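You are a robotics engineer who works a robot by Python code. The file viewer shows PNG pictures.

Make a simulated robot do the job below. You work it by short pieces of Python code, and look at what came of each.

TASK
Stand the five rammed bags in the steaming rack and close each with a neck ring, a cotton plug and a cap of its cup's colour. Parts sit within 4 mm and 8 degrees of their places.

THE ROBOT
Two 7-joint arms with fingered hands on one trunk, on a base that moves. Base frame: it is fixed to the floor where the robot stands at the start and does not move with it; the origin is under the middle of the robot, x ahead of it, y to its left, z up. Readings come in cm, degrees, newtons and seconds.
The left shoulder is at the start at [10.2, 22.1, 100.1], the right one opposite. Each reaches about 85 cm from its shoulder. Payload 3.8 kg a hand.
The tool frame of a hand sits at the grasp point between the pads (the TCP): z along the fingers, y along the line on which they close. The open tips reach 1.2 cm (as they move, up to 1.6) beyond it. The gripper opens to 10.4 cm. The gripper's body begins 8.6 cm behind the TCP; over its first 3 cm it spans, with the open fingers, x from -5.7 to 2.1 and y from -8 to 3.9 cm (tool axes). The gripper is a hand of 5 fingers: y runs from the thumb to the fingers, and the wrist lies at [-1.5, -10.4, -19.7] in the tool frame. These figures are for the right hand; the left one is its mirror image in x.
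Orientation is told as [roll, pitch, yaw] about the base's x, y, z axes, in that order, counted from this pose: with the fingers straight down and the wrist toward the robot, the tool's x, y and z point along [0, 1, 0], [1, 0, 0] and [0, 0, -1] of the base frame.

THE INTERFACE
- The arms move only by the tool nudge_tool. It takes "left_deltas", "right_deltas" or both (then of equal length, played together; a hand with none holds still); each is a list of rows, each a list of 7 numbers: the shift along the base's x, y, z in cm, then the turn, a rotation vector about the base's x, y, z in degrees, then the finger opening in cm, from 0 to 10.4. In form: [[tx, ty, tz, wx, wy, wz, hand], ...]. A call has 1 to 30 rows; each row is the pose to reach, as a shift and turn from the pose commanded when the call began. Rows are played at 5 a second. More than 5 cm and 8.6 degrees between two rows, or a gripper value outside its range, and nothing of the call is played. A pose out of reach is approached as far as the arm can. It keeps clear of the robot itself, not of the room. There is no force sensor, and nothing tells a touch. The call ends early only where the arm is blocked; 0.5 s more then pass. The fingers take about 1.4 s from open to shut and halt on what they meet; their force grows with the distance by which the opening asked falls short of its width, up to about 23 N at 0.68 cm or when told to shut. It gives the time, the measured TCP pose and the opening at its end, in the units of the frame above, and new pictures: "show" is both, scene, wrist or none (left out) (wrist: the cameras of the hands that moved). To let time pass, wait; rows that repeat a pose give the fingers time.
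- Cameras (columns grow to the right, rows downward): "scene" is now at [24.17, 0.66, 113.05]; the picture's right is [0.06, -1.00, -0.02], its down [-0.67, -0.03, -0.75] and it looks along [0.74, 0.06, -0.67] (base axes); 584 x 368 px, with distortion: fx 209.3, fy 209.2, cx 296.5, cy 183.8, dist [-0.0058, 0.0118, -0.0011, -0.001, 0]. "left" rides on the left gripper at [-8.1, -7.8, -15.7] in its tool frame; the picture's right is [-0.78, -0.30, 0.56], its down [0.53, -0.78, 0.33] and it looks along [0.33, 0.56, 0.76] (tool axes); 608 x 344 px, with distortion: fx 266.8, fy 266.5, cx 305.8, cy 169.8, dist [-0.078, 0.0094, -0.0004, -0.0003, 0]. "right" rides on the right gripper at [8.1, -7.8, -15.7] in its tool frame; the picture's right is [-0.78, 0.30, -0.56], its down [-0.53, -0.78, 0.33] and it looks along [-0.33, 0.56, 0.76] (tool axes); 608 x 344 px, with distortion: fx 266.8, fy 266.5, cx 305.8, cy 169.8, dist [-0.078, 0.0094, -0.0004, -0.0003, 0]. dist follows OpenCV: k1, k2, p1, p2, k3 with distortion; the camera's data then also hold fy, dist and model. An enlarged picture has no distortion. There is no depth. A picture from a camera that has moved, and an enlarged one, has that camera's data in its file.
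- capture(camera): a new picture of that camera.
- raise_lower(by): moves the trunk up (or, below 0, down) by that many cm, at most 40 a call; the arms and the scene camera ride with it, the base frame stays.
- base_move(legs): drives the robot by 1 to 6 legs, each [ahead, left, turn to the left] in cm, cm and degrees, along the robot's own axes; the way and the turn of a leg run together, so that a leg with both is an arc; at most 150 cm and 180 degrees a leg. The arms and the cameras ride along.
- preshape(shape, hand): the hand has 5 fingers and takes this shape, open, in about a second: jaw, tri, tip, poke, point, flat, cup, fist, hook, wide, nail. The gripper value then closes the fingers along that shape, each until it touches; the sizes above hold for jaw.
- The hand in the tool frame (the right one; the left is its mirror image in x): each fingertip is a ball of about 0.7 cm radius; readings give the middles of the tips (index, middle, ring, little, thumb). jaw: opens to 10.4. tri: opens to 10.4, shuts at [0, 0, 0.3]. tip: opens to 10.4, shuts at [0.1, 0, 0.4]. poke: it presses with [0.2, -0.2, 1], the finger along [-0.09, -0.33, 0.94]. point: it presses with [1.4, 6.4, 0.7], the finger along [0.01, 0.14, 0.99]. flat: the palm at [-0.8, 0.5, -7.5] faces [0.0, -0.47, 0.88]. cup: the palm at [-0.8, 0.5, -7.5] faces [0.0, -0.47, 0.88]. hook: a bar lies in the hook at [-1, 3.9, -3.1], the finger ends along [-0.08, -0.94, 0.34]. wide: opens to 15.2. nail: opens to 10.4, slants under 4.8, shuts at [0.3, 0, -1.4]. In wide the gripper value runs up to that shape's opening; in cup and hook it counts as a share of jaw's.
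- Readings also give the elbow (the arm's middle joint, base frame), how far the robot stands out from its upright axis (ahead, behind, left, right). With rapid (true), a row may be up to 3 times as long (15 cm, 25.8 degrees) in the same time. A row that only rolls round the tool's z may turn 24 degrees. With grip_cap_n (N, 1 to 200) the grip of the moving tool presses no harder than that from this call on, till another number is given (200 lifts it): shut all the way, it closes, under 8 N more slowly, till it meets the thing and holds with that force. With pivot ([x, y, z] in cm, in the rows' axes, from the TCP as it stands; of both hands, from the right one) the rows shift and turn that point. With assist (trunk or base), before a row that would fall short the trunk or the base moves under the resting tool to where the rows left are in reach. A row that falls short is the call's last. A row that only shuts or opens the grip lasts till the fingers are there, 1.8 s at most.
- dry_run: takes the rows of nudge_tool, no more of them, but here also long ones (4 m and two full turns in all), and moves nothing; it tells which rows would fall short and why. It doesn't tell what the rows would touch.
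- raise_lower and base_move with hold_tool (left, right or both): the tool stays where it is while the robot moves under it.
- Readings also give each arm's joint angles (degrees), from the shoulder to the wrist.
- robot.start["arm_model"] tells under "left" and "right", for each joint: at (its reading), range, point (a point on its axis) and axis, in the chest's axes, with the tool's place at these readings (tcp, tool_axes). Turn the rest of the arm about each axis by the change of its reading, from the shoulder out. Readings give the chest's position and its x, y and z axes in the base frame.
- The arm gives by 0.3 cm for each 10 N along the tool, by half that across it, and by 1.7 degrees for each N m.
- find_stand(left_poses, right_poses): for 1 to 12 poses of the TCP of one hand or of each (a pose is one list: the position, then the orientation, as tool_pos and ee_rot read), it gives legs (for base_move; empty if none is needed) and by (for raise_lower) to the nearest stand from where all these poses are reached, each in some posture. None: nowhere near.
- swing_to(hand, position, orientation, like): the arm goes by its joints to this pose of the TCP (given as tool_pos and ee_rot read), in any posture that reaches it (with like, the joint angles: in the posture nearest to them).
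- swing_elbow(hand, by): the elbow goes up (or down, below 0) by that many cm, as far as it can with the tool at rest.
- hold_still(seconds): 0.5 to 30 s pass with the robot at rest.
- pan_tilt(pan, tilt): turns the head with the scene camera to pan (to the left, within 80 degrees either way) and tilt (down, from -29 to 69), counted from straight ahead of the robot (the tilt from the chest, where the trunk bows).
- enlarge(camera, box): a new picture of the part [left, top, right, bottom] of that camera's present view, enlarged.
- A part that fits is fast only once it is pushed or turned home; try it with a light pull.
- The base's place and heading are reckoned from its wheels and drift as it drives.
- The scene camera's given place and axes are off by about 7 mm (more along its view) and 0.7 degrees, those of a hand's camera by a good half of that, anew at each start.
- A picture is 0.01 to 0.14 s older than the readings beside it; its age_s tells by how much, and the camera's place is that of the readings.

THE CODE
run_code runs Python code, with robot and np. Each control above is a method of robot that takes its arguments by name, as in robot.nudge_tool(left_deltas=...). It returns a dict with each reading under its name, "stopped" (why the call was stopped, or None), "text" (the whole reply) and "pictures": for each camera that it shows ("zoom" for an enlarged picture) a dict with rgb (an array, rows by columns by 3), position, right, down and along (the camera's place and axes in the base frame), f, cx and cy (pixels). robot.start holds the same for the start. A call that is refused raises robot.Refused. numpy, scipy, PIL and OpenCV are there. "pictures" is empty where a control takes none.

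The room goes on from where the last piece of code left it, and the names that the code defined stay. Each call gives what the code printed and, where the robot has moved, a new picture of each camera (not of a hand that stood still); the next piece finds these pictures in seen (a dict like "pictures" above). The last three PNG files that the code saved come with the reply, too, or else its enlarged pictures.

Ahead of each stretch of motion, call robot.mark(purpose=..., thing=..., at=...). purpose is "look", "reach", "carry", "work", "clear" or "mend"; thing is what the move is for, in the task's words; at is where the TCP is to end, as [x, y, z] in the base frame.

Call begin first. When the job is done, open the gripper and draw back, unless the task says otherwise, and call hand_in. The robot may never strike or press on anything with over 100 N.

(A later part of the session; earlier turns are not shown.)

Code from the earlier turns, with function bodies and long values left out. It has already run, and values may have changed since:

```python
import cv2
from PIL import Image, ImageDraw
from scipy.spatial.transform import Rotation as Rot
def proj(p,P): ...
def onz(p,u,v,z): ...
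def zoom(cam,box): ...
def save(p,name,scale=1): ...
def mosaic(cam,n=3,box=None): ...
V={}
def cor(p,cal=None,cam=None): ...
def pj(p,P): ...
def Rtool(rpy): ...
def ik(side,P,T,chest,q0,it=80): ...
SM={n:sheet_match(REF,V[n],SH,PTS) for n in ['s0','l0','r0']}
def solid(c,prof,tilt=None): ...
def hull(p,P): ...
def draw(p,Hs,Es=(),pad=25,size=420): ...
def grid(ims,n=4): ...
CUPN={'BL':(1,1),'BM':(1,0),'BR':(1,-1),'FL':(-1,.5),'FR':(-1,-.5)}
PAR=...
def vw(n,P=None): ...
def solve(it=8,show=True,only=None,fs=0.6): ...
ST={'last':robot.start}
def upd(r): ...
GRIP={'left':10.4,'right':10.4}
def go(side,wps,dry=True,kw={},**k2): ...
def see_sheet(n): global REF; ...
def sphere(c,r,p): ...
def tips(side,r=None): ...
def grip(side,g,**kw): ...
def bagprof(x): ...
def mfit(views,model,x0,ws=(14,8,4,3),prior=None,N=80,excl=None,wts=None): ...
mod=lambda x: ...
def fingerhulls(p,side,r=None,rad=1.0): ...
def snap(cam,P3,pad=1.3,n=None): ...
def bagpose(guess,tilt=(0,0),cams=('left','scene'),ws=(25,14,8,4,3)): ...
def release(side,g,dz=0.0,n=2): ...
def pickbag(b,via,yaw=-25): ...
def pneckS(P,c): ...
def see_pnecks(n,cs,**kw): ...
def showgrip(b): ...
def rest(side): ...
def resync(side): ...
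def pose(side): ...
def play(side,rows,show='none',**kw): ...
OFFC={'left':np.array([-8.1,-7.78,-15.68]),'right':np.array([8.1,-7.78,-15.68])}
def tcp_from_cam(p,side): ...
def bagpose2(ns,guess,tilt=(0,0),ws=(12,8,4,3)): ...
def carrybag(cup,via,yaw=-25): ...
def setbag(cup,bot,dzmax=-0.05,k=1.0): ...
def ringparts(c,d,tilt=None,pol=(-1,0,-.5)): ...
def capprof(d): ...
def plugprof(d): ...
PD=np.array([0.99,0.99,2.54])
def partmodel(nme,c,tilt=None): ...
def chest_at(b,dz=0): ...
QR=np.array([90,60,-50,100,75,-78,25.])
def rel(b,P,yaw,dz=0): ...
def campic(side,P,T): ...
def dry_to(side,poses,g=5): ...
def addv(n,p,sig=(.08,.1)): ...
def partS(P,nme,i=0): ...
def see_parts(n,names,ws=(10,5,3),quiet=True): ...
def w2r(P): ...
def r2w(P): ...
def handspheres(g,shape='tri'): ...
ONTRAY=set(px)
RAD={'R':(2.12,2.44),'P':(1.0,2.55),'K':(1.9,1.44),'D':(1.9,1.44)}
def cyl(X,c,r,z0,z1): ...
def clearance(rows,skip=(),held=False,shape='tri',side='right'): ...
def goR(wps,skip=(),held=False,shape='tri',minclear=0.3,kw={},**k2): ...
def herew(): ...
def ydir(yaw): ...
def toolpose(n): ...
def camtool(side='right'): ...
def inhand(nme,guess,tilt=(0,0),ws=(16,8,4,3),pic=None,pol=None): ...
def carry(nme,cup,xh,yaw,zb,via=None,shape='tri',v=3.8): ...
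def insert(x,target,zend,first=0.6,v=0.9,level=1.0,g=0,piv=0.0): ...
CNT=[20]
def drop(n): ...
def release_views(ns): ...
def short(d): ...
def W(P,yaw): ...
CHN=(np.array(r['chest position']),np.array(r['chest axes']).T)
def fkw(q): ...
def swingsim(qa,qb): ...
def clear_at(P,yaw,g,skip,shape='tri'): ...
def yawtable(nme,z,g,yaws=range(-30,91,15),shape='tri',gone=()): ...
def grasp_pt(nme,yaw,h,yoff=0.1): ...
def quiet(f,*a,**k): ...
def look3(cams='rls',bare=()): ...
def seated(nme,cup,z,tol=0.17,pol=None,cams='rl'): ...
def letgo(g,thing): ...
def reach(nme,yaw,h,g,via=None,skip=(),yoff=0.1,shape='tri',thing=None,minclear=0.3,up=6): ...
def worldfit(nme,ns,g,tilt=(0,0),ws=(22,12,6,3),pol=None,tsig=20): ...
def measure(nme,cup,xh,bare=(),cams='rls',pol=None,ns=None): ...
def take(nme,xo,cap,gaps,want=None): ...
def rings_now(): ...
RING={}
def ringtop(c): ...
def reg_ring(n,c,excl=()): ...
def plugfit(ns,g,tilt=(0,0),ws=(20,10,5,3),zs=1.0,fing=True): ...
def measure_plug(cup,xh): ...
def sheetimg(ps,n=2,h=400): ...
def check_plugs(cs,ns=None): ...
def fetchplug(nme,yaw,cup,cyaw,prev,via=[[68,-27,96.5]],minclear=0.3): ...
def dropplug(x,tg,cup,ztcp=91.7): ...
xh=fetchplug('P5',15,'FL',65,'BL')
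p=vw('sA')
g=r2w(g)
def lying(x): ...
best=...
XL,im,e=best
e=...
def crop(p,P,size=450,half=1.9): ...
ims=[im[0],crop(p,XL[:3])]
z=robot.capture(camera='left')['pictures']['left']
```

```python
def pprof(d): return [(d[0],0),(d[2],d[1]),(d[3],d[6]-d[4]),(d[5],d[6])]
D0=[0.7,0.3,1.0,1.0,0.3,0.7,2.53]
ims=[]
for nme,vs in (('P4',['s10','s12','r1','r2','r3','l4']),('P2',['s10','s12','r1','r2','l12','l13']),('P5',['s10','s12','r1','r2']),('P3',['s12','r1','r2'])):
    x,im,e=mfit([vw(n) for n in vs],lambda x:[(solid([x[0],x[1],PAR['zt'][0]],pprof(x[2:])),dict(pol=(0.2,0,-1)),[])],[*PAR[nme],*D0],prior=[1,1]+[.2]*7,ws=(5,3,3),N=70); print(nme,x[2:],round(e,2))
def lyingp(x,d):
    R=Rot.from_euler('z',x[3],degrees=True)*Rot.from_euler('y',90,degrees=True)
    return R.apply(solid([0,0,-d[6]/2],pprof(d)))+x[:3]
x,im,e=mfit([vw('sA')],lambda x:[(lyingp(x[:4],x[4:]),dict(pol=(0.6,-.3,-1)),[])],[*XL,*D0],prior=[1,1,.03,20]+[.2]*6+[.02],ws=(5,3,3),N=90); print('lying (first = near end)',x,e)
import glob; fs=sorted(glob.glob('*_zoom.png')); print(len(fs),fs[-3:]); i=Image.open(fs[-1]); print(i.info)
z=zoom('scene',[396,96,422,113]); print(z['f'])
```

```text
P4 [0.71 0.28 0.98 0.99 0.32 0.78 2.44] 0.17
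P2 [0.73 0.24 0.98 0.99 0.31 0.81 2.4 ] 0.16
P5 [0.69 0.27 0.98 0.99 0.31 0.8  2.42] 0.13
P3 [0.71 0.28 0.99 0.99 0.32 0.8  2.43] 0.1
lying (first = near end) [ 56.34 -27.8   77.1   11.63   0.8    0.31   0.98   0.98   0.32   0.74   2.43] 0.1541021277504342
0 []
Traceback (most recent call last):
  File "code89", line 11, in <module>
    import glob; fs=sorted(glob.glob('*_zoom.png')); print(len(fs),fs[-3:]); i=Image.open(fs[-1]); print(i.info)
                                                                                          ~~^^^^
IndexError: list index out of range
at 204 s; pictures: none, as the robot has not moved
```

```python
ONTRAY.discard('P5'); PD=np.array([0.99,0.99,2.53])
def posecheck(P,rpy,g,shape,skip,q0=QR):
    T=Rtool(rpy); S=handspheres(g,shape); X=np.array(P)+S[:,:3]@T.T; r=S[:,3]; D={}
    far=np.linalg.norm(S[:,:3],axis=1)>3.2
    D['table']=(X[far,2]-r[far]).min()-76.05
    for q in CUPN:
        d=np.minimum(cyl(X,PAR['n'+q][:2],3.6,76,86.5),cyl(X,PAR['n'+q][:2],1.7,76,90.35))-r
        D[q]=d[far].min() if q in skip else d.min()
    for q in ONTRAY: D[q]=(cyl(X,PAR[q],RAD[q[0]][0],76,76.3+RAD[q[0]][1])-r).min()
    q,e,m,el=ik('right',w2r(P),T,CHN,q0,70)
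    k_=min(D,key=D.get); return k_,round(float(D[k_]),1),round(float(e),1),round(float(m)),q.round(0),el.round(0)
print('pick')
for roll in(-45,-35,-25,-15,0,15,30,40): print(roll,posecheck([56.3,-27.8,77.3],[roll,0,101.7],3.4,'tip',[]))
for c in('FR','FL'):
    print('place',c)
    for roll,yaws in ((50,(-15,0,15,30,45)),(60,(-15,0,15,30)),(75,(-15,0,15,30)),(-50,(80,100,120)),(-60,(80,100,120))):
        for y in yaws: print('  ',roll,y,posecheck([*PAR['n'+c][:2],91.6],[roll,0,y],3.2,'tip',[c]))
```

```text
pick
-45 ('table', 0.9, 14.4, 0, array([ 59., 105., -65., 144.,  29., -22.,  -9.]), array([ 35., -71., 105.]))
-35 ('table', 1.0, 8.7, 0, array([ 60.,  98., -58., 144.,  62., -30., -28.]), array([ 37., -71., 102.]))
-25 ('table', 1.1, 2.7, 0, array([ 62.,  91., -54., 144.,  80., -40., -36.]), array([ 39., -70., 100.]))
-15 ('table', 1.1, 0.0, 3, array([ 64.,  85., -52., 141.,  92., -50., -39.]), array([ 41., -69.,  98.]))
0 ('table', 1.2, 0.0, 14, array([ 65.,  75., -49., 130., 103., -65., -39.]), array([ 44., -67.,  95.]))
15 ('table', 1.1, 0.0, 26, array([ 68.,  67., -51., 118., 111., -77., -37.]), array([ 47., -64.,  93.]))
30 ('table', 1.1, 0.0, 29, array([ 71.,  60., -55., 107., 118., -86., -34.]), array([ 49., -62.,  91.]))
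40 ('table', 1.0, 0.0, 24, array([ 72.,  56., -57.,  99., 123., -91., -32.]), array([ 50., -60.,  90.]))
place FR
   50 -15 ('FR', 1.5, 0.0, 2, array([  83.,   18.,  -68.,  140.,   18., -113.,  135.]), array([ 55., -42.,  89.]))
   50 0 ('FR', 1.5, 0.0, 1, array([ 80.,  29., -62., 143.,  27., -94., 124.]), array([ 55., -47.,  89.]))
   50 15 ('FR', 1.5, 0.0, 3, array([ 78.,  38., -57., 141.,  40., -75., 109.]), array([ 54., -52.,  89.]))
   50 30 ('BR', 1.2, 0.0, 9, array([ 79.,  43., -55., 135.,  58., -60.,  89.]), array([ 53., -54.,  90.]))
   50 45 ('BR', 1.3, 0.0, 18, array([ 78.,  42., -53., 126.,  79., -56.,  64.]), array([ 54., -54.,  90.]))
   60 -15 ('FR', 1.4, 0.3, 0, array([  48.,    9.,  -57.,  144.,  -16., -103.,  109.]), array([ 44., -40.,  75.]))
   60 0 ('FR', 1.4, 2.1, 0, array([ 58.,  27., -53., 144.,  12., -87., 115.]), array([ 49., -48.,  80.]))
   60 15 ('FR', 1.4, 0.0, 1, array([ 62.,  38., -49., 143.,  33., -67., 107.]), array([ 50., -53.,  84.]))
   60 30 ('BR', 0.8, 0.0, 8, array([ 69.,  46., -51., 136.,  57., -50.,  89.]), array([ 51., -56.,  87.]))
   75 -15 ('FR', 1.3, 2.3, 0, array([ 27.,  10., -55., 144., -31., -76., 111.]), array([ 35., -44.,  72.]))
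   75 0 ('FR', 1.3, 3.9, 0, array([ 33.,  23., -45., 144.,  -2., -66., 109.]), array([ 39., -50.,  74.]))
   75 15 ('FR', 1.3, 0.0, 0, array([ 41.,  36., -40., 144.,  26., -51., 104.]), array([ 44., -54.,  78.]))
   75 30 ('BR', 1.1, 0.0, 9, array([ 56.,  47., -47., 135.,  57., -34.,  88.]), array([ 48., -58.,  84.]))
   -50 80 ('FR', 1.5, 0.0, 13, array([129.,  14., -91., 131.,  49., -91.,  39.]), array([ 56., -39., 110.]))
   -50 100 ('FR', 1.5, 0.0, 6, array([110.,  27., -80., 138.,  42., -79.,  13.]), array([ 58., -45., 101.]))
   -50 120 ('FR', 1.5, 0.0, 6, array([ 96.,  37., -68., 138.,  53., -63., -17.]), array([ 56., -50.,  96.]))
   -60 80 ('FR', 1.4, 0.0, 12, array([132.,   9., -96., 132.,  43., -96.,  41.]), array([ 55., -37., 111.]))
   -60 100 ('FR', 1.4, 0.0, 3, array([108.,  25., -84., 141.,  28., -84.,  12.]), array([ 58., -44., 100.]))
   -60 120 ('FR', 1.4, 0.0, 1, array([ 91.,  38., -70., 143.,  38., -61., -16.]), array([ 56., -51.,  94.]))
place FL
   50 -15 ('FR', 1.1, 0.0, 5, array([  81.,    0.,  -70.,  120.,    8., -110.,  129.]), array([ 53., -33.,  87.]))
   50 0 ('FR', 1.4, 0.0, 20, array([ 82.,  10., -67., 124.,  19., -94., 122.]), array([ 55., -37.,  88.]))
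   50 15 ('FL', 1.5, 0.0, 20, array([ 82.,  18., -64., 124.,  32., -78., 110.]), array([ 55., -41.,  89.]))
   50 30 ('BM', 1.1, 0.0, 25, array([ 84.,  23., -62., 119.,  49., -63.,  93.]), array([ 56., -44.,  89.]))
   50 45 ('BM', 1.3, 0.0, 33, array([ 85.,  23., -61., 111.,  70., -56.,  68.]), array([ 56., -44.,  90.]))
   60 -15 ('FR', 0.6, 0.0, 16, array([ 56.,  -5., -63., 124., -19., -99., 114.]), array([ 45., -33.,  78.]))
   60 0 ('FR', 0.6, 0.0, 16, array([ 64.,   8., -61., 128.,   3., -87., 115.]), array([ 50., -38.,  80.]))
   60 15 ('FR', 0.6, 0.0, 17, array([ 68.,  17., -58., 127.,  23., -71., 107.]), array([ 52., -42.,  83.]))
   60 30 ('BM', 0.7, 0.0, 23, array([ 74.,  24., -58., 121.,  46., -55.,  92.]), array([ 54., -45.,  86.]))
   75 -15 ('FR', -1.3, 0.0, 17, array([ 38.,  -3., -62., 127., -35., -78., 117.]), array([ 38., -36.,  73.]))
   75 0 ('FR', -2.0, 0.0, 14, array([ 43.,   6., -55., 130., -11., -68., 111.]), array([ 41., -40.,  74.]))
   75 15 ('FR', -2.0, 0.0, 16, array([ 49.,  15., -51., 128.,  15., -56., 104.]), array([ 46., -44.,  76.]))
   75 30 ('FR', -0.9, 0.0, 23, array([ 61.,  24., -53., 121.,  44., -42.,  91.]), array([ 50., -47.,  81.]))
   -50 80 ('FL', 1.5, 0.0, 20, array([126.,  -3., -91., 109.,  47., -89.,  34.]), array([ 54., -31., 109.]))
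   -50 100 ('FL', 1.5, 0.0, 26, array([112.,   9., -83., 118.,  40., -77.,  13.]), array([ 57., -36., 102.]))
   -50 120 ('FL', 1.5, 0.0, 24, array([101.,  18., -75., 120.,  48., -62., -14.]), array([ 58., -41.,  97.]))
   -60 80 ('FL', 1.4, 0.0, 16, array([126.,  -7., -94., 109.,  39., -94.,  33.]), array([ 53., -29., 108.]))
   -60 100 ('FL', 1.4, 0.0, 23, array([110.,   7., -86., 121.,  28., -81.,  12.]), array([ 57., -35., 101.]))
   -60 120 ('FL', 1.4, 0.0, 19, array([ 98.,  19., -77., 125.,  33., -62., -12.]), array([ 57., -41.,  95.]))
at 204 s; pictures: none, as the robot has not moved
```

```python
PL=np.array([XL[0],XL[1],77.05]); YAWL=101.7-PAR['b1'][2]
robot.mark(purpose='mend',thing='fallen cotton plug',at=list(w2r(PL)))
r=upd(robot.preshape(shape='tip',hand='right')); GRIP['right']=10.4; print(r['right_fingertips'],r['right_finger_gap'])
p=herew()
r=goR([(p+[0,-2,3.5],[0,0,67],8),([55.5,-20,96],[20,0,92],4.5),(PL+[0,0,12],[35,0,YAWL],3.5),(PL+[0,0,5.5],[35,0,YAWL],3.5)],skip=[],shape='tip',v=4.0,blend=[3,5,3],ease=3)
print(r['right_fingertips'],r['right_elbow'])
```

```text
[[0.32, 5.66, 0.41], [-0.88, -0.64, -4.37], [-2.44, -0.55, -5.75], [-3.63, -0.81, -6.36], [0.02, -5.64, 0.38]] 9.88
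clear [('FR', 3.1), ('FL', 3.5), ('BL', 4.4), ('BR', 6.0)]
right t 208.2 cmd [ 56.14 -28.03  82.55] pos [56.12, -27.94, 82.48] rot [35.0, 0.0, 101.1] gap 3.6 rows 14 q [ 73.  57. -50. 105. 122. -93. -26.]
[[0.15, 2.56, 0.39], [-0.96, -0.42, -4.78], [-2.43, -0.65, -5.54], [-3.59, -0.76, -6.26], [-0.01, -2.64, 0.24]] [49.92, -60.89, 91.6]
at 208 s; pictures: scene, right
```

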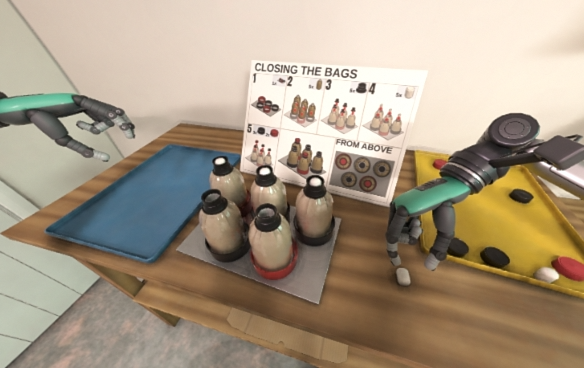

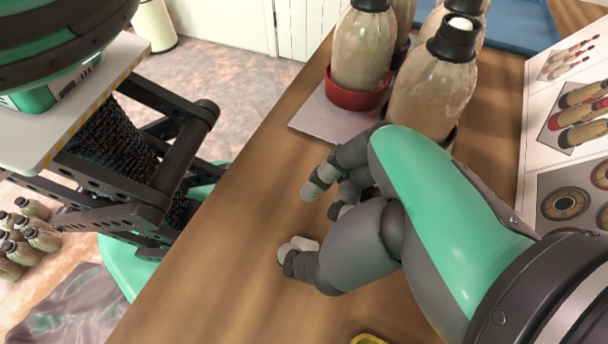

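```python
addv('rB',mosaic('right',6,[250,200,350,290])); addv('sB',mosaic('scene',6,[370,190,480,300])); PAR['v_sB']=np.array([0,0.01,-0.02,0.01,0,0.01])
PDL=[0.75,0.3,0.99,0.99,0.3,0.75,2.43]
rr=dict(ST['last']); rr['right_tool_pos']=herew()
vs=[vw('rB'),vw('sB')]
x,ims,e=mfit(vs,lambda x:[(lyingp(x,PDL),dict(pol=(0.6,-.3,-1)),[])],XL,prior=[1,1,.3,20],ws=(20,10,5,3),N=80,excl=[fingerhulls(vs[0],'right',rr,0.8),[]]); print(x,e); XL2=x
save(grid(ims,2),'a.png'); save(V['sB'],'b.png',1.2)
print(toolpose('rB')[0],herew())
```

```text
[ 56.29 -27.93  76.81  11.66] 0.43837010253662356
[ 56.22 -27.76  82.54] [ 56.33 -27.8   82.55]
at 208 s; pictures: a.png, b.png
```

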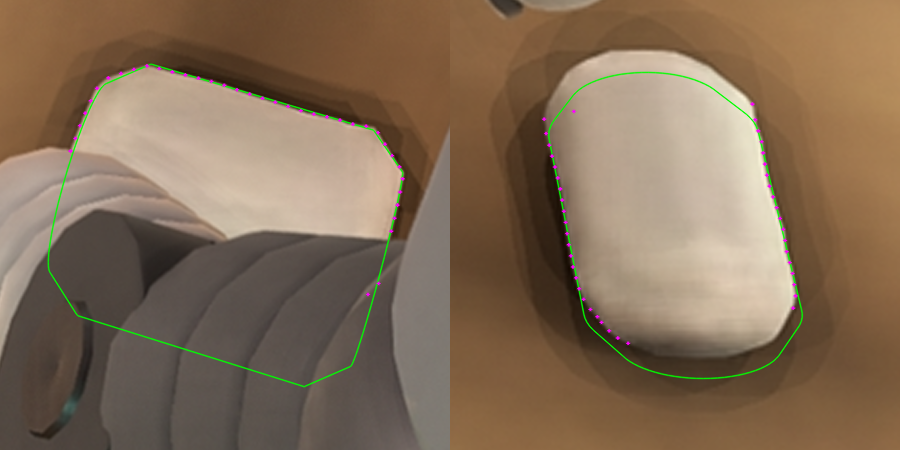

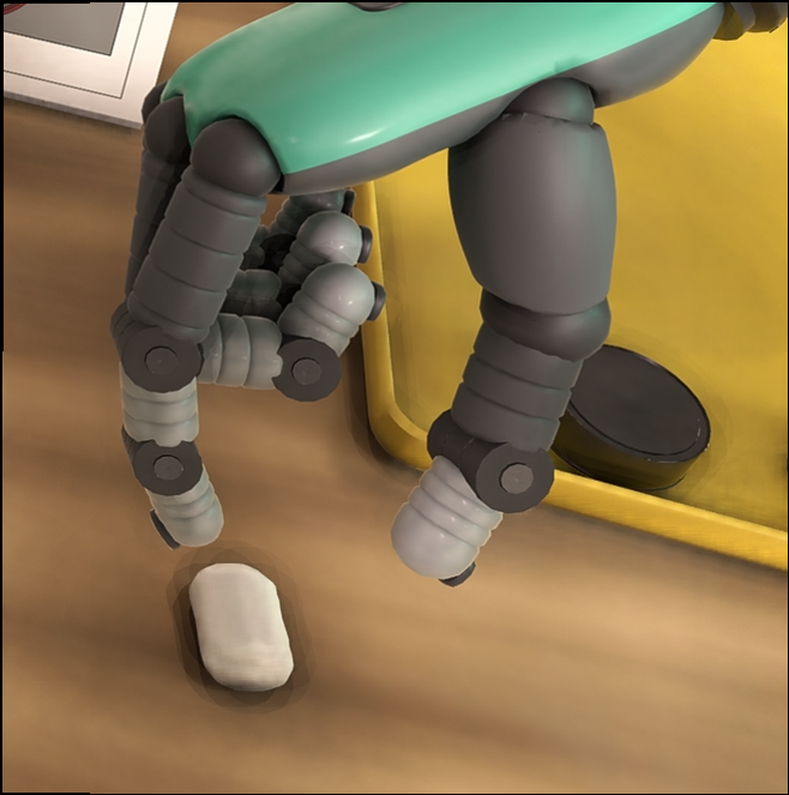

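```python
a_=ydir(11.7); PL=np.array([56.37,-27.82,77.04])
tg=PL+0.58*a_+[0,0,0.35]-0.12*ydir(101.7)
r=goR([(tg,[35,0,YAWL],3.5)],shape='tip',v=2.0,ease=2)
```

```text
clear [('K1', 5.3), ('sheet', 7.8), ('BR', 9.2), ('K2', 9.9)]
right t 209.7 cmd [ 56.77 -28.05  77.39] pos [56.73, -28.01, 77.46] rot [34.9, 0.0, 101.2] gap 3.6 rows 5 q [ 70.  57. -54. 102. 119. -90. -32.]
at 210 s; pictures: scene, right
```

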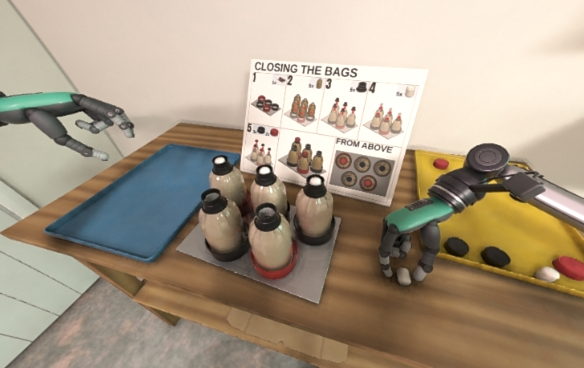

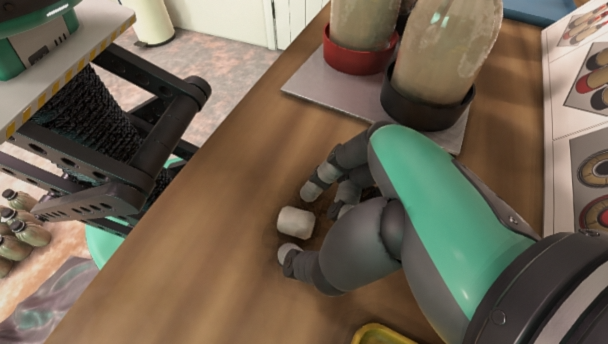

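```python
zr=zoom('right',[255,185,356,242]); zr['cam']='right'; pt=camtool()(zr)
def plug_tool(x,d):  # centre in the tool frame; axis (toward the far end) by two angles
    R=Rot.from_euler('z',x[4],degrees=True)*Rot.from_euler('y',x[3],degrees=True)
    return R.apply(solid([0,0,-d[6]/2],pprof(d)))+x[:3]
Tt=Rtool([35,0,101.7]); ax=Tt.T@a_; c0=Tt.T@(PL-herew()); print(ax,c0)
th=np.degrees(np.arctan2(ax[0],ax[2]))
x,ims,e=mfit([pt],lambda x:[(plug_tool(x[:5],x[5:]),dict(pol=(0.6,-.3,-1)),[])],[*c0,th,0,*PDL],prior=[1,1,1,1,10]+[.2]*6+[.01],ws=(25,12,6,3,3),N=120); print('centre',x[:3],'angles',x[3:5],th,'profile (near end first)',x[5:],e)
XT=x; save(ims[0],'a.png',1.8); save(zr,'b.png',1.8)
addv('sC',mosaic('scene',6,[370,230,470,300])); PAR['v_sC']=np.array([0,0.01,-0.02,0.01,0,0.01]); save(V['sC'],'c.png',1.5)
print(ST['last']['right_fingertips'])
```

```text
[-0.82 -0.   -0.57] [0.27 0.12 0.62]
centre [ 0.17 -0.08  0.63] angles [-124.88    0.27] -125.00000000000001 profile (near end first) [0.78 0.29 0.97 0.98 0.28 0.74 2.43] 0.19115134760901342
[[0.15, 2.56, 0.39], [-0.96, -0.42, -4.78], [-2.43, -0.65, -5.54], [-3.67, -0.76, -6.19], [-0.01, -2.64, 0.24]]
at 210 s; pictures: a.png, b.png, c.png
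```

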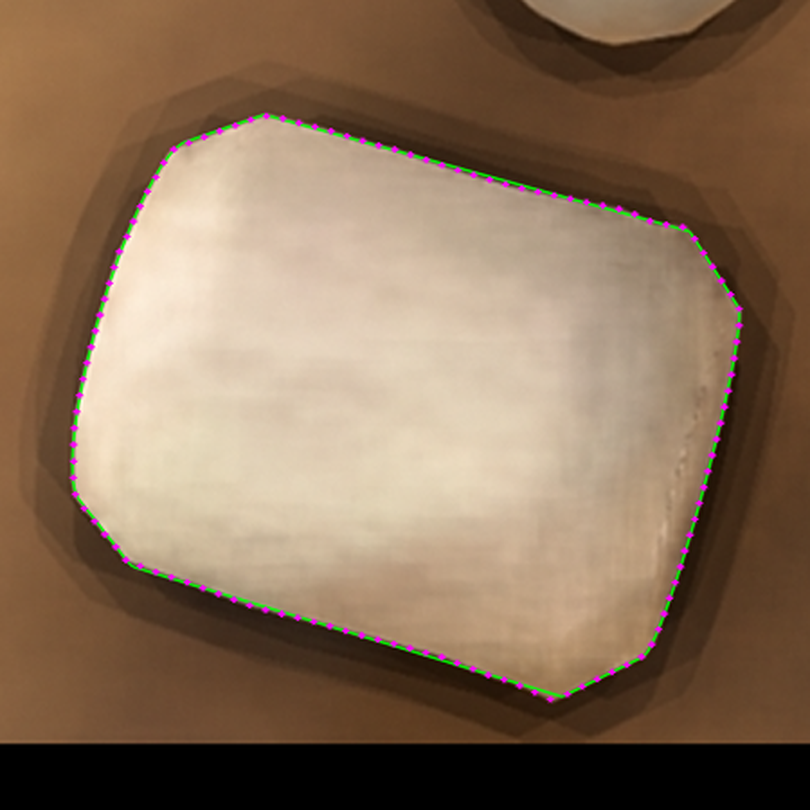

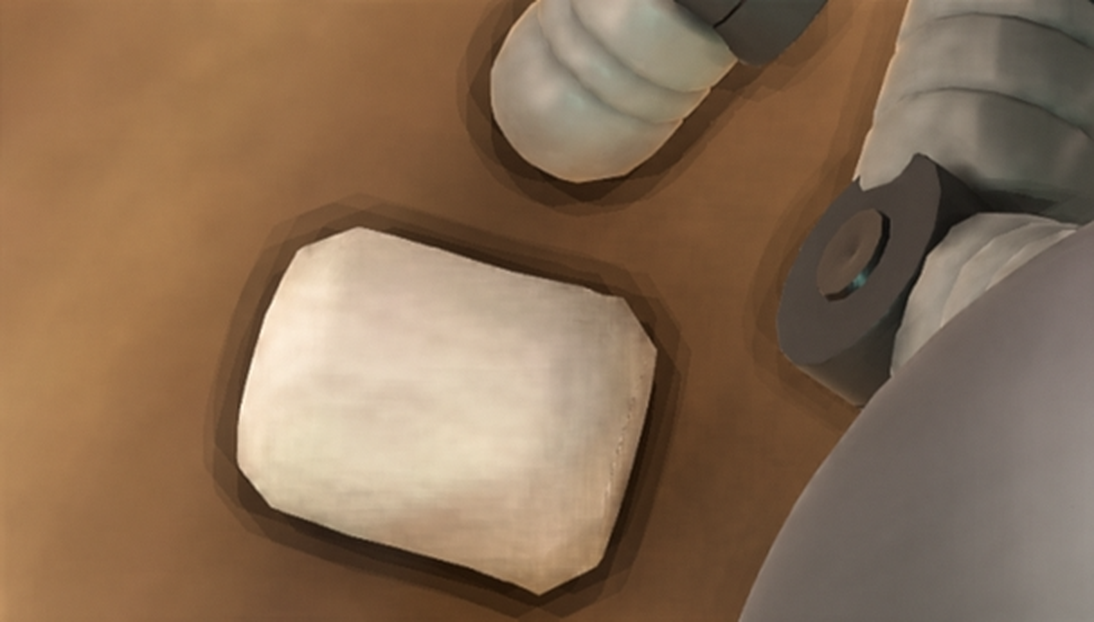

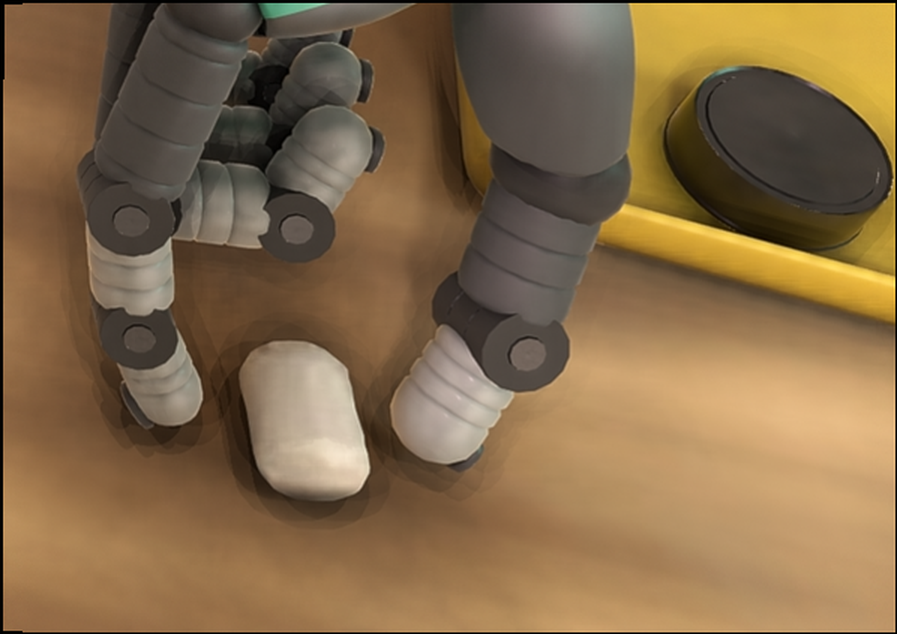

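```python
Ptool=r2w(np.array(ST['last']['right_tool_pos'])); print('plug by hand camera',herew()+Tt@XT[:3],Ptool+Tt@XT[:3])
x,im,e=mfit([vw('sC')],lambda x:[(lyingp(x,XT[5:]),dict(pol=(0.6,-.3,-1)),[])],[*PL,11.7],prior=[1,1,.01,20],ws=(12,6,3),N=80); print('scene',x,e); XL3=x
robot.mark(purpose='mend',thing='fallen cotton plug',at=list(w2r(PL)))
r=upd(robot.raise_lower(by=14,hold_tool='left')); print(r['text'])
```

```text
plug by hand camera [ 56.48 -28.    76.97] [ 56.44 -27.96  77.04]
scene [ 56.38 -27.81  77.04  11.73] 0.2578989687399993
time: 212.4
left_tool_pos: [55.34, 28.97, 93.39]
left_ee_rot: [-25.5, -24.8, -22.0]
left_finger_gap: 4.57
left_shape: tri
left_fingertips: [[-0.79, 2.99, 0.43], [0.85, 3.05, 0.35], [2.47, -0.63, -5.59], [3.62, -0.7, -6.16], [-0.04, -3.0, 0.33]]
left_joint angles: [57.8, 60.7, -45.6, 53.3, 136.7, -74.2, -62.0]
left_elbow: [17.04, 25.44, 107.81]
right_tool_pos: [56.62, -28.0, 91.23]
right_ee_rot: [35.0, -0.1, 101.0]
right_finger_gap: 3.6
right_shape: tip
right_fingertips: [[0.15, 2.56, 0.39], [-0.96, -0.42, -4.78], [-2.43, -0.65, -5.54], [-3.67, -0.76, -6.19], [-0.01, -2.64, 0.24]]
right_joint angles: [50.6, 39.0, -36.8, 85.2, 103.8, -103.7, -34.8]
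right_elbow: [45.23, -55.57, 100.88]
trunk travel left (down, up): [-24.1, 21.6]
robot x, y, heading: [12.21, -24.33, 16.3]
stands out: [62.1, 37.1, 63.1, 47.0]
chest position: [13.07, -24.33, 116.83]
chest axes: [[0.9513, 0.2826, -0.123], [-0.2848, 0.9586, -0.0001], [0.1179, 0.0351, 0.9924]]
head pan, tilt: [3.8, 22.8]
at 212 s; pictures: scene, right
```

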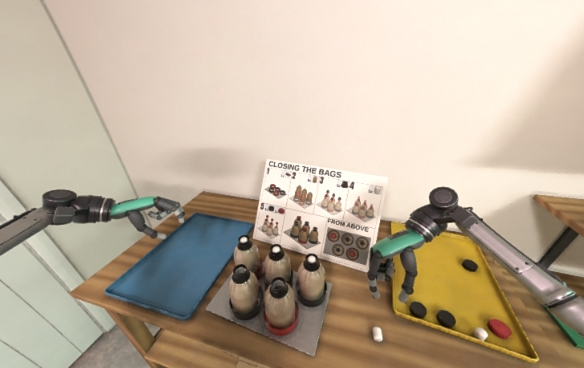

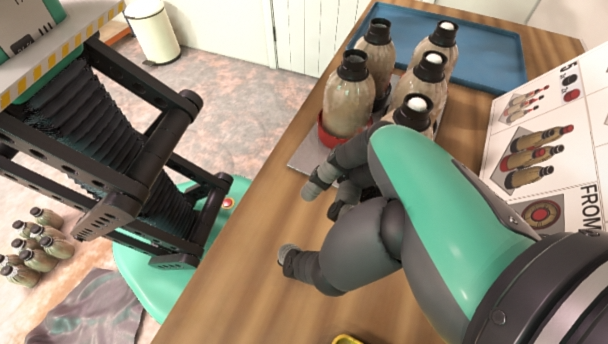

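```python
r=ST['last']; CHLOW=CHN; CHN=(np.array(r['chest position']),np.array(r['chest axes']).T); qn=np.array(r['right_joint angles'])
resync('right'); resync('left')
for roll in(-50,-45,-40,-35,-30): print(roll,posecheck([56.3,-27.8,77.3],[roll,0,101.7],3.4,'tip',[],qn))
for c in('FL','FR'):
    for roll,yaws in ((45,(0,15,30,45)),(50,(0,15,30,45))):
        for y in yaws: print(c,roll,y,posecheck([*PAR['n'+c][:2],91.6],[roll,0,y],3.2,'tip',[c],qn))
for roll in (-45,-40):
    T=Rtool([roll,0,101.7]); print(roll,'camera',np.array([56.3,-27.8,77.3])+T@OFFC['right'],'wrist',np.array([56.3,-27.8,77.3])+T@[-1.5,-10.4,-19.7])
```

```text
sync right [ 56.66 -27.99  91.36] [ 34.95  -0.14 101.13]
sync left [55.32 28.9  93.25] [-25.33 -24.76 -22.1 ]
-50 ('table', 0.9, 0.0, 17, array([-10.,  58., -26., 127.,  24., -20., -47.]), array([ 28., -68., 100.]))
-45 ('table', 0.9, 0.0, 17, array([ -5.,  61., -29., 127.,  32., -24., -48.]), array([ 30., -68., 101.]))
-40 ('table', 1.0, 0.0, 17, array([ -0.,  62., -31., 127.,  40., -28., -49.]), array([ 31., -68., 101.]))
-35 ('table', 1.0, 0.0, 18, array([  4.,  62., -32., 126.,  48., -32., -52.]), array([ 32., -68., 101.]))
-30 ('table', 1.1, 0.0, 20, array([  8.,  62., -33., 124.,  56., -37., -54.]), array([ 33., -68., 101.]))
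FL 45 0 ('FL', 1.5, 0.0, 27, array([ 33.,   4., -56., 110.,  -6., -74.,  95.]), array([ 37., -40.,  91.]))
FL 45 15 ('FL', 1.5, 0.0, 34, array([ 39.,  11., -56., 109.,  13., -64.,  84.]), array([ 40., -43.,  93.]))
FL 45 30 ('FL', 1.5, 0.0, 38, array([ 46.,  15., -56., 104.,  36., -55.,  67.]), array([ 43., -44.,  95.]))
FL 45 45 ('FL', 1.5, 0.0, 39, array([ 52.,  16., -57.,  95.,  60., -52.,  44.]), array([ 45., -44.,  97.]))
FL 50 0 ('FR', 1.4, 0.0, 27, array([ 29.,   4., -54., 111.,  -9., -68.,  95.]), array([ 35., -41.,  90.]))
FL 50 15 ('FL', 1.5, 0.0, 34, array([ 35.,  11., -53., 109.,  13., -59.,  83.]), array([ 39., -43.,  91.]))
FL 50 30 ('BM', 1.1, 0.0, 39, array([ 43.,  16., -54., 103.,  38., -51.,  66.]), array([ 42., -45.,  94.]))
FL 50 45 ('BM', 1.3, 0.0, 39, array([ 50.,  16., -55.,  94.,  64., -49.,  41.]), array([ 45., -44.,  97.]))
FR 45 0 ('FR', 1.5, 0.0, 16, array([ 20.,  16., -46., 128.,  -3., -74.,  86.]), array([ 33., -48.,  89.]))
FR 45 15 ('FR', 1.5, 0.0, 19, array([ 28.,  26., -45., 125.,  20., -64.,  78.]), array([ 37., -51.,  92.]))
FR 45 30 ('FR', 1.5, 0.0, 25, array([ 36.,  31., -47., 119.,  43., -56.,  62.]), array([ 41., -53.,  94.]))
FR 45 45 ('FR', 1.5, 0.0, 33, array([ 42.,  32., -48., 111.,  66., -55.,  39.]), array([ 43., -52.,  96.]))
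FR 50 0 ('FR', 1.5, 0.0, 16, array([ 15.,  16., -43., 128.,  -3., -67.,  86.]), array([ 31., -48.,  88.]))
FR 50 15 ('FR', 1.5, 0.0, 19, array([ 23.,  25., -42., 125.,  21., -58.,  76.]), array([ 35., -52.,  91.]))
FR 50 30 ('BR', 1.2, 0.0, 25, array([ 33.,  32., -45., 119.,  46., -51.,  60.]), array([ 40., -54.,  94.]))
FR 50 45 ('BR', 1.3, 0.0, 35, array([ 40.,  31., -46., 109.,  71., -52.,  36.]), array([ 42., -53.,  96.]))
-45 camera [ 41.41 -38.83  82.66] wrist [ 45.81 -40.59  92.29]
-40 camera [ 41.93 -38.72  84.1 ] wrist [ 47.13 -40.32  93.36]
at 212 s; pictures: none, as the robot has not moved
```

```python
PL=np.array([56.42,-27.88,77.03]); xhh=-a_
tg=PL+0.55*xhh+[0,0,0.47]-0.12*ydir(101.7)
r=goR([(tg+[0,0,4],[-42,0,YAWL],3.4),(tg,[-42,0,YAWL],3.4)],shape='tip',v=3.0,w=8,blend=1.0,ease=2); print(r['right_elbow'])
```

```text
clear [('K1', 8.8), ('BR', 10.9), ('K2', 12.6), ('sheet', 14.3)]
right t 215.4 cmd [ 55.71 -28.33  77.5 ] pos [55.74, -28.36, 77.51] rot [-42.2, 0.0, 100.9] gap 3.55 rows 13 q [ -5.  61. -28. 128.  35. -27. -48.]
[29.56, -68.56, 100.8]
at 215 s; pictures: scene, right
```

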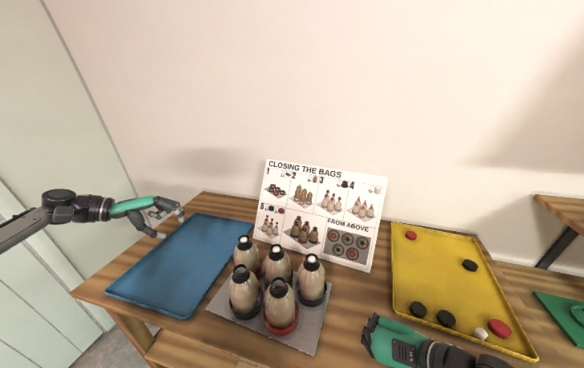

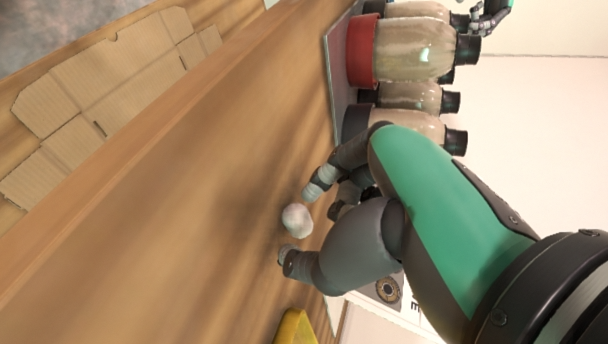

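```python
zr=zoom('right',[250,180,360,260]); zr['cam']='right'; pt=camtool()(zr)
Tt=Rtool([-42,0,101.7]); ax=Tt.T@a_; c0=Tt.T@(PL-herew()); th=np.degrees(np.arctan2(ax[0],ax[2])); PDF=[0.72,0.28,0.98,0.98,0.3,0.79,2.43]
DN=XT[5:].copy(); print(ax,c0,th)
x,ims,e=mfit([pt],lambda x:[(plug_tool(x[:5],DN),dict(pol=(0.6,-.3,-1)),[])],[*c0,th,0],prior=[1,1,1,.3,3],ws=(25,12,6,3,3),N=120); print('centre',x[:3],'angles',x[3:5],e)
XT2=x; ft=np.array(ST['last']['right_fingertips']); print(ft[[0,4]]); print('plug minus tip middle, level axes (x along plug to far end)',Rot.from_euler('z',-11.7,degrees=True).apply(Tt@(x[:3]-(ft[0]+ft[4])/2)))
save(draw(pt,[hull(pt,plug_tool(x,DN))]+[hull(pt,sphere(ft[i],0.62,pt)) for i in(0,4)],size=800,pad=30),'a.png')
b=snap('scene',w2r(solid(PL,[(3,-1),(3,3)])),1.0); save(b,'b.png',1.5)
```

```text
[-0.74 -0.    0.67] [-0.09  0.12  0.72] -48.0
centre [0.03 0.16 0.79] angles [-46.62  -2.18] 0.4137270778166169
[[-0.04  2.53  0.36]
 [-0.01 -2.64  0.24]]
plug minus tip middle, level axes (x along plug to far end) [ 0.29  0.22 -0.4 ]
at 215 s; pictures: a.png, b.png
```

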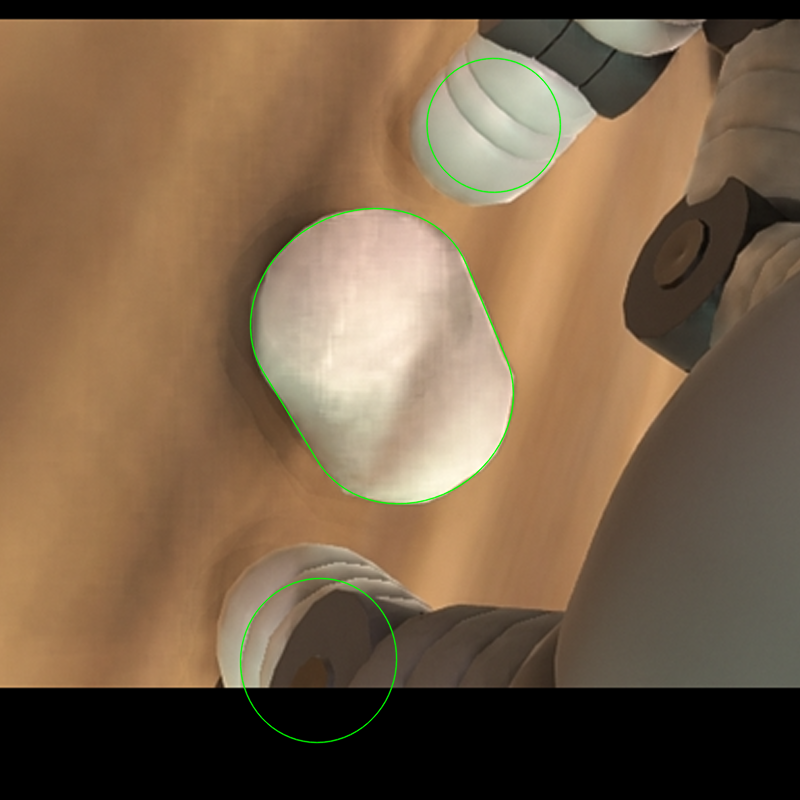

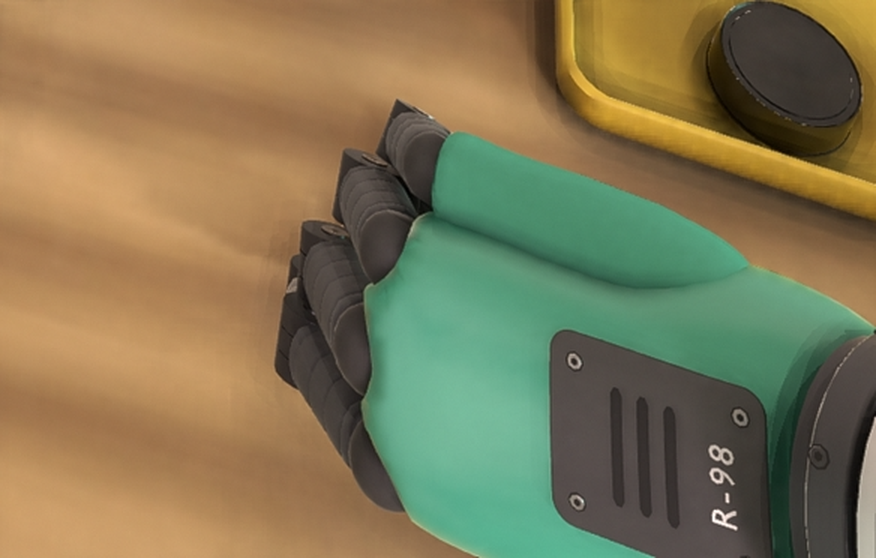

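```python
d=w2r(herew()+0.12*xhh+0.15*ydir(101.7)+[0,0,-0.28])-pose('right')[0]
r=play('right',np.array([[*d,0,0,0,3.2],[*d,0,0,0,3.0]]))
r=play('right',np.array([[0,0,0,0,0,0,1.15]]),grip_cap_n=5); print([r['right_fingertips'][i] for i in(0,4)])
z1=zoom('right',[250,180,360,260])
r=go('right',[(pose('right')[0]+[0,0,2.5],None,1.15)],v=1.2); print([r['right_fingertips'][i] for i in(0,4)])
zr=zoom('right',[250,180,360,260]); zr['cam']='right'; pt=camtool()(zr)
rr=dict(ST['last']); ft=np.array(r['right_fingertips'])
x,ims,e=mfit([pt],lambda x:[(plug_tool(x[:5],DN),dict(pol=(0.6,-.3,-1)),[])],[*(XT2[:3]-Tt.T@d),*XT2[3:5]],prior=[.3,.3,.3,8,8],ws=(16,8,4,3),N=120,excl=[[hull(pt,sphere(ft[i],0.85,pt)) for i in(0,4)]]); print('centre',x[:3],'angles',x[3:5],e); XT3=x
save(sheetimg([z1,zr]),'a.png',1.3); save(ims[0],'b.png')
```

```text
right t 216.5 cmd [ 55.57 -28.21  77.22] pos [55.58, -28.26, 77.23] rot [-42.0, 0.0, 100.8] gap 2.75 rows 2 q [ -5.  61. -28. 128.  35. -27. -48.]
right t 217.8 cmd [ 55.57 -28.21  77.22] pos [55.58, -28.27, 77.23] rot [-42.0, 0.0, 100.8] gap 1.74 rows 1 q [ -5.  61. -28. 128.  35. -27. -48.]
[[0.08, 1.38, 0.35], [0.02, -1.62, 0.32]]
right t 219.2 cmd [ 55.57 -28.21  79.72] pos [55.65, -28.3, 79.82] rot [-42.0, 0.0, 100.8] gap 1.85 rows 5 q [ -6.  63. -24. 132.  36. -30. -46.]
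[[0.14, 1.5, 0.41], [0.03, -1.6, 0.18]]
centre [-0.24  0.03  0.66] angles [-46.71  -2.12] 0.41348295148252134
at 219 s; pictures: scene, right, a.png, b.png
```

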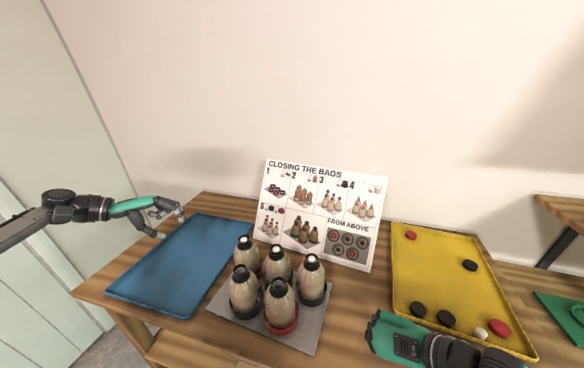

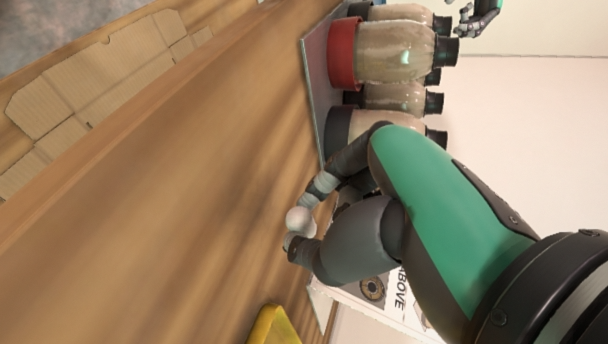

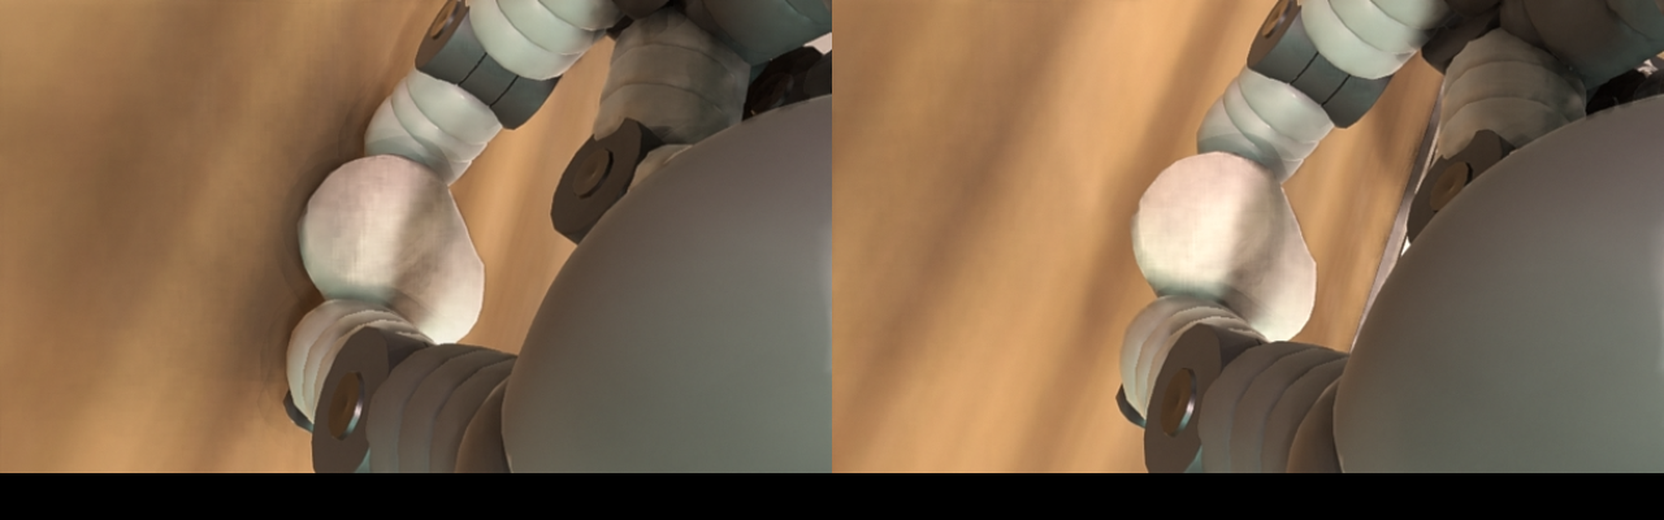

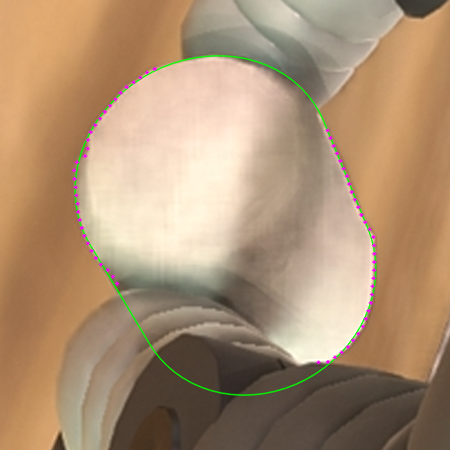

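```python
axT=(Rot.from_euler('z',XT3[4],degrees=True)*Rot.from_euler('y',XT3[3],degrees=True)).apply([0,0,1]); botT=XT3[:3]+1.215*axT; print(axT,botT)
rpyF=[46.7,0,22]; TF=Rtool([46.7,0,22+PAR['b1'][2]]); print('axis in world',TF@axT)
tgxy=(RING['FR'][:2]+PAR['nFR'][:2])/2; tg=np.r_[tgxy,91.3]-TF@botT
robot.mark(purpose='carry',thing='fallen cotton plug',at=list(w2r(tg-[0,0,1.8])))
p=herew()
r=goR([(p+[0,0,8],[-22,0,88],1.15),([53,-18,96],[15,0,55],1.15),(tg+[0,-1,3],[44,0,25],1.15),(tg,rpyF,1.15)],skip=['FR'],held=True,shape='tip',v=2.5,w=6,blend=[4,5,2.5],ease=3); print(r['right_elbow'])
```

```text
[-0.73  0.03  0.69] [-1.13  0.06  1.5 ]
axis in world [ 0.02  0.01 -1.  ]
clear [('BR', 2.3), ('BM', 5.7), ('FL', 5.9), ('K1', 9.6)]
right t 224.4 cmd [52.06 -5.4  93.15] pos [52.04, -5.42, 93.08] rot [46.6, 0.1, 21.8] gap 1.7 rows 24 q [ 19.  15. -32. 124.  28. -68.  56.]
[32.81, -48.06, 88.97]
at 224 s; pictures: scene, right
```

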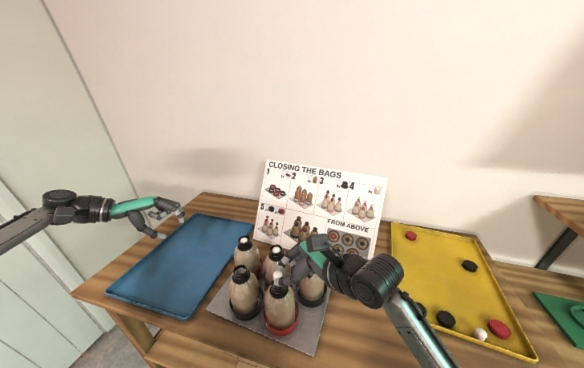

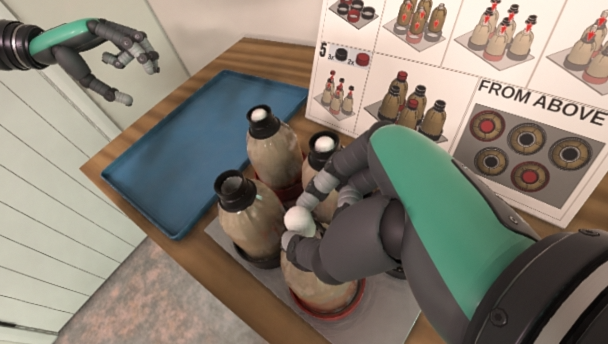

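```python
SBOX=[215,155,400,320]
def look3(cams='rls',bare=(),sig=(.08,.1)):
    CNT[0]+=1; ns=[]
    for c in cams:
        n=f'{c}{CNT[0]}'
        addv(n,{'r':lambda:mosaic('right',3,[130,0,608,344]),'l':lambda:mosaic('left',6,[300,20,590,160]),'s':lambda:mosaic('scene',6,SBOX)}[c](),sig); ns.append(n)
        quiet(see_sheet,n)
    solve(4,only=['v_'+n for n in ns],show=False)
    print({n:(len(SM[n]),PAR['v_'+n].round(2).tolist()) for n in ns})
    return ns
ns=look3('rls',sig=(.15,.15))
for n in ns:
    for c in('BL','FL'): reg_ring(n,c)
solve(4,only=['v_'+n for n in ns],show=False); print({n:PAR['v_'+n].round(2).tolist() for n in ns})
P,T=toolpose(ns[0]); g=P+T@botT; print('tool',P,'cmd',herew(),'bottom by grip',g)
PD_old=PD.copy()
def plugfit(ns,g,tilt=(0,0),ws=(20,10,5,3),zs=1.0,fing=True):
    vs=[vw(n) for n in ns]; rr=dict(ST['last']); rr['right_tool_pos']=herew()
    mod=lambda x:[(solid(x[:3],pprof(PDF),x[3:]),dict(pol=(1,-.2,-.5)),[])]
    x,ims,e=mfit(vs,mod,[*g,*tilt],ws=ws,prior=[1,1,zs,10,10],excl=[fingerhulls(p,'right',rr,0.75) for p in vs] if fing else None,N=70)
    print('plug bottom',x[:3],'tilt',x[3:],'err',round(e,2)); return x,ims
x,ims=plugfit(ns,g); print('miss',tgxy-x[:2])
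ims3=[draw(vw(n),[hull(vw(n),ringtop('FR'))],size=450,pad=80) for n in ns]
save(grid(ims+ims3,3),'a.png'); ST['ns']=ns
```

```text
{'r37': (103, [0.08, 0.02, 0.01, -0.03, -0.03, -0.09]), 'l37': (118, [-0.01, 0.1, -0.12, 0.01, 0.11, -0.16]), 's37': (136, [0.01, 0.04, -0.02, 0.02, -0.0, 0.0])}
{'r37': [0.13, -0.05, -0.02, 0.05, 0.06, -0.15], 'l37': [-0.23, 0.1, -0.07, -0.0, -0.08, -0.25], 's37': [0.0, -0.07, -0.02, 0.1, -0.01, -0.05]}
tool [52.1  -5.35 93.17] cmd [52.02 -5.22 93.15] bottom by grip [52.03 -5.03 91.32]
plug bottom [52.   -4.95 91.16] tilt [-2.41  0.13] err 0.43
miss [-0.05  0.04]
at 224 s; pictures: a.png
```

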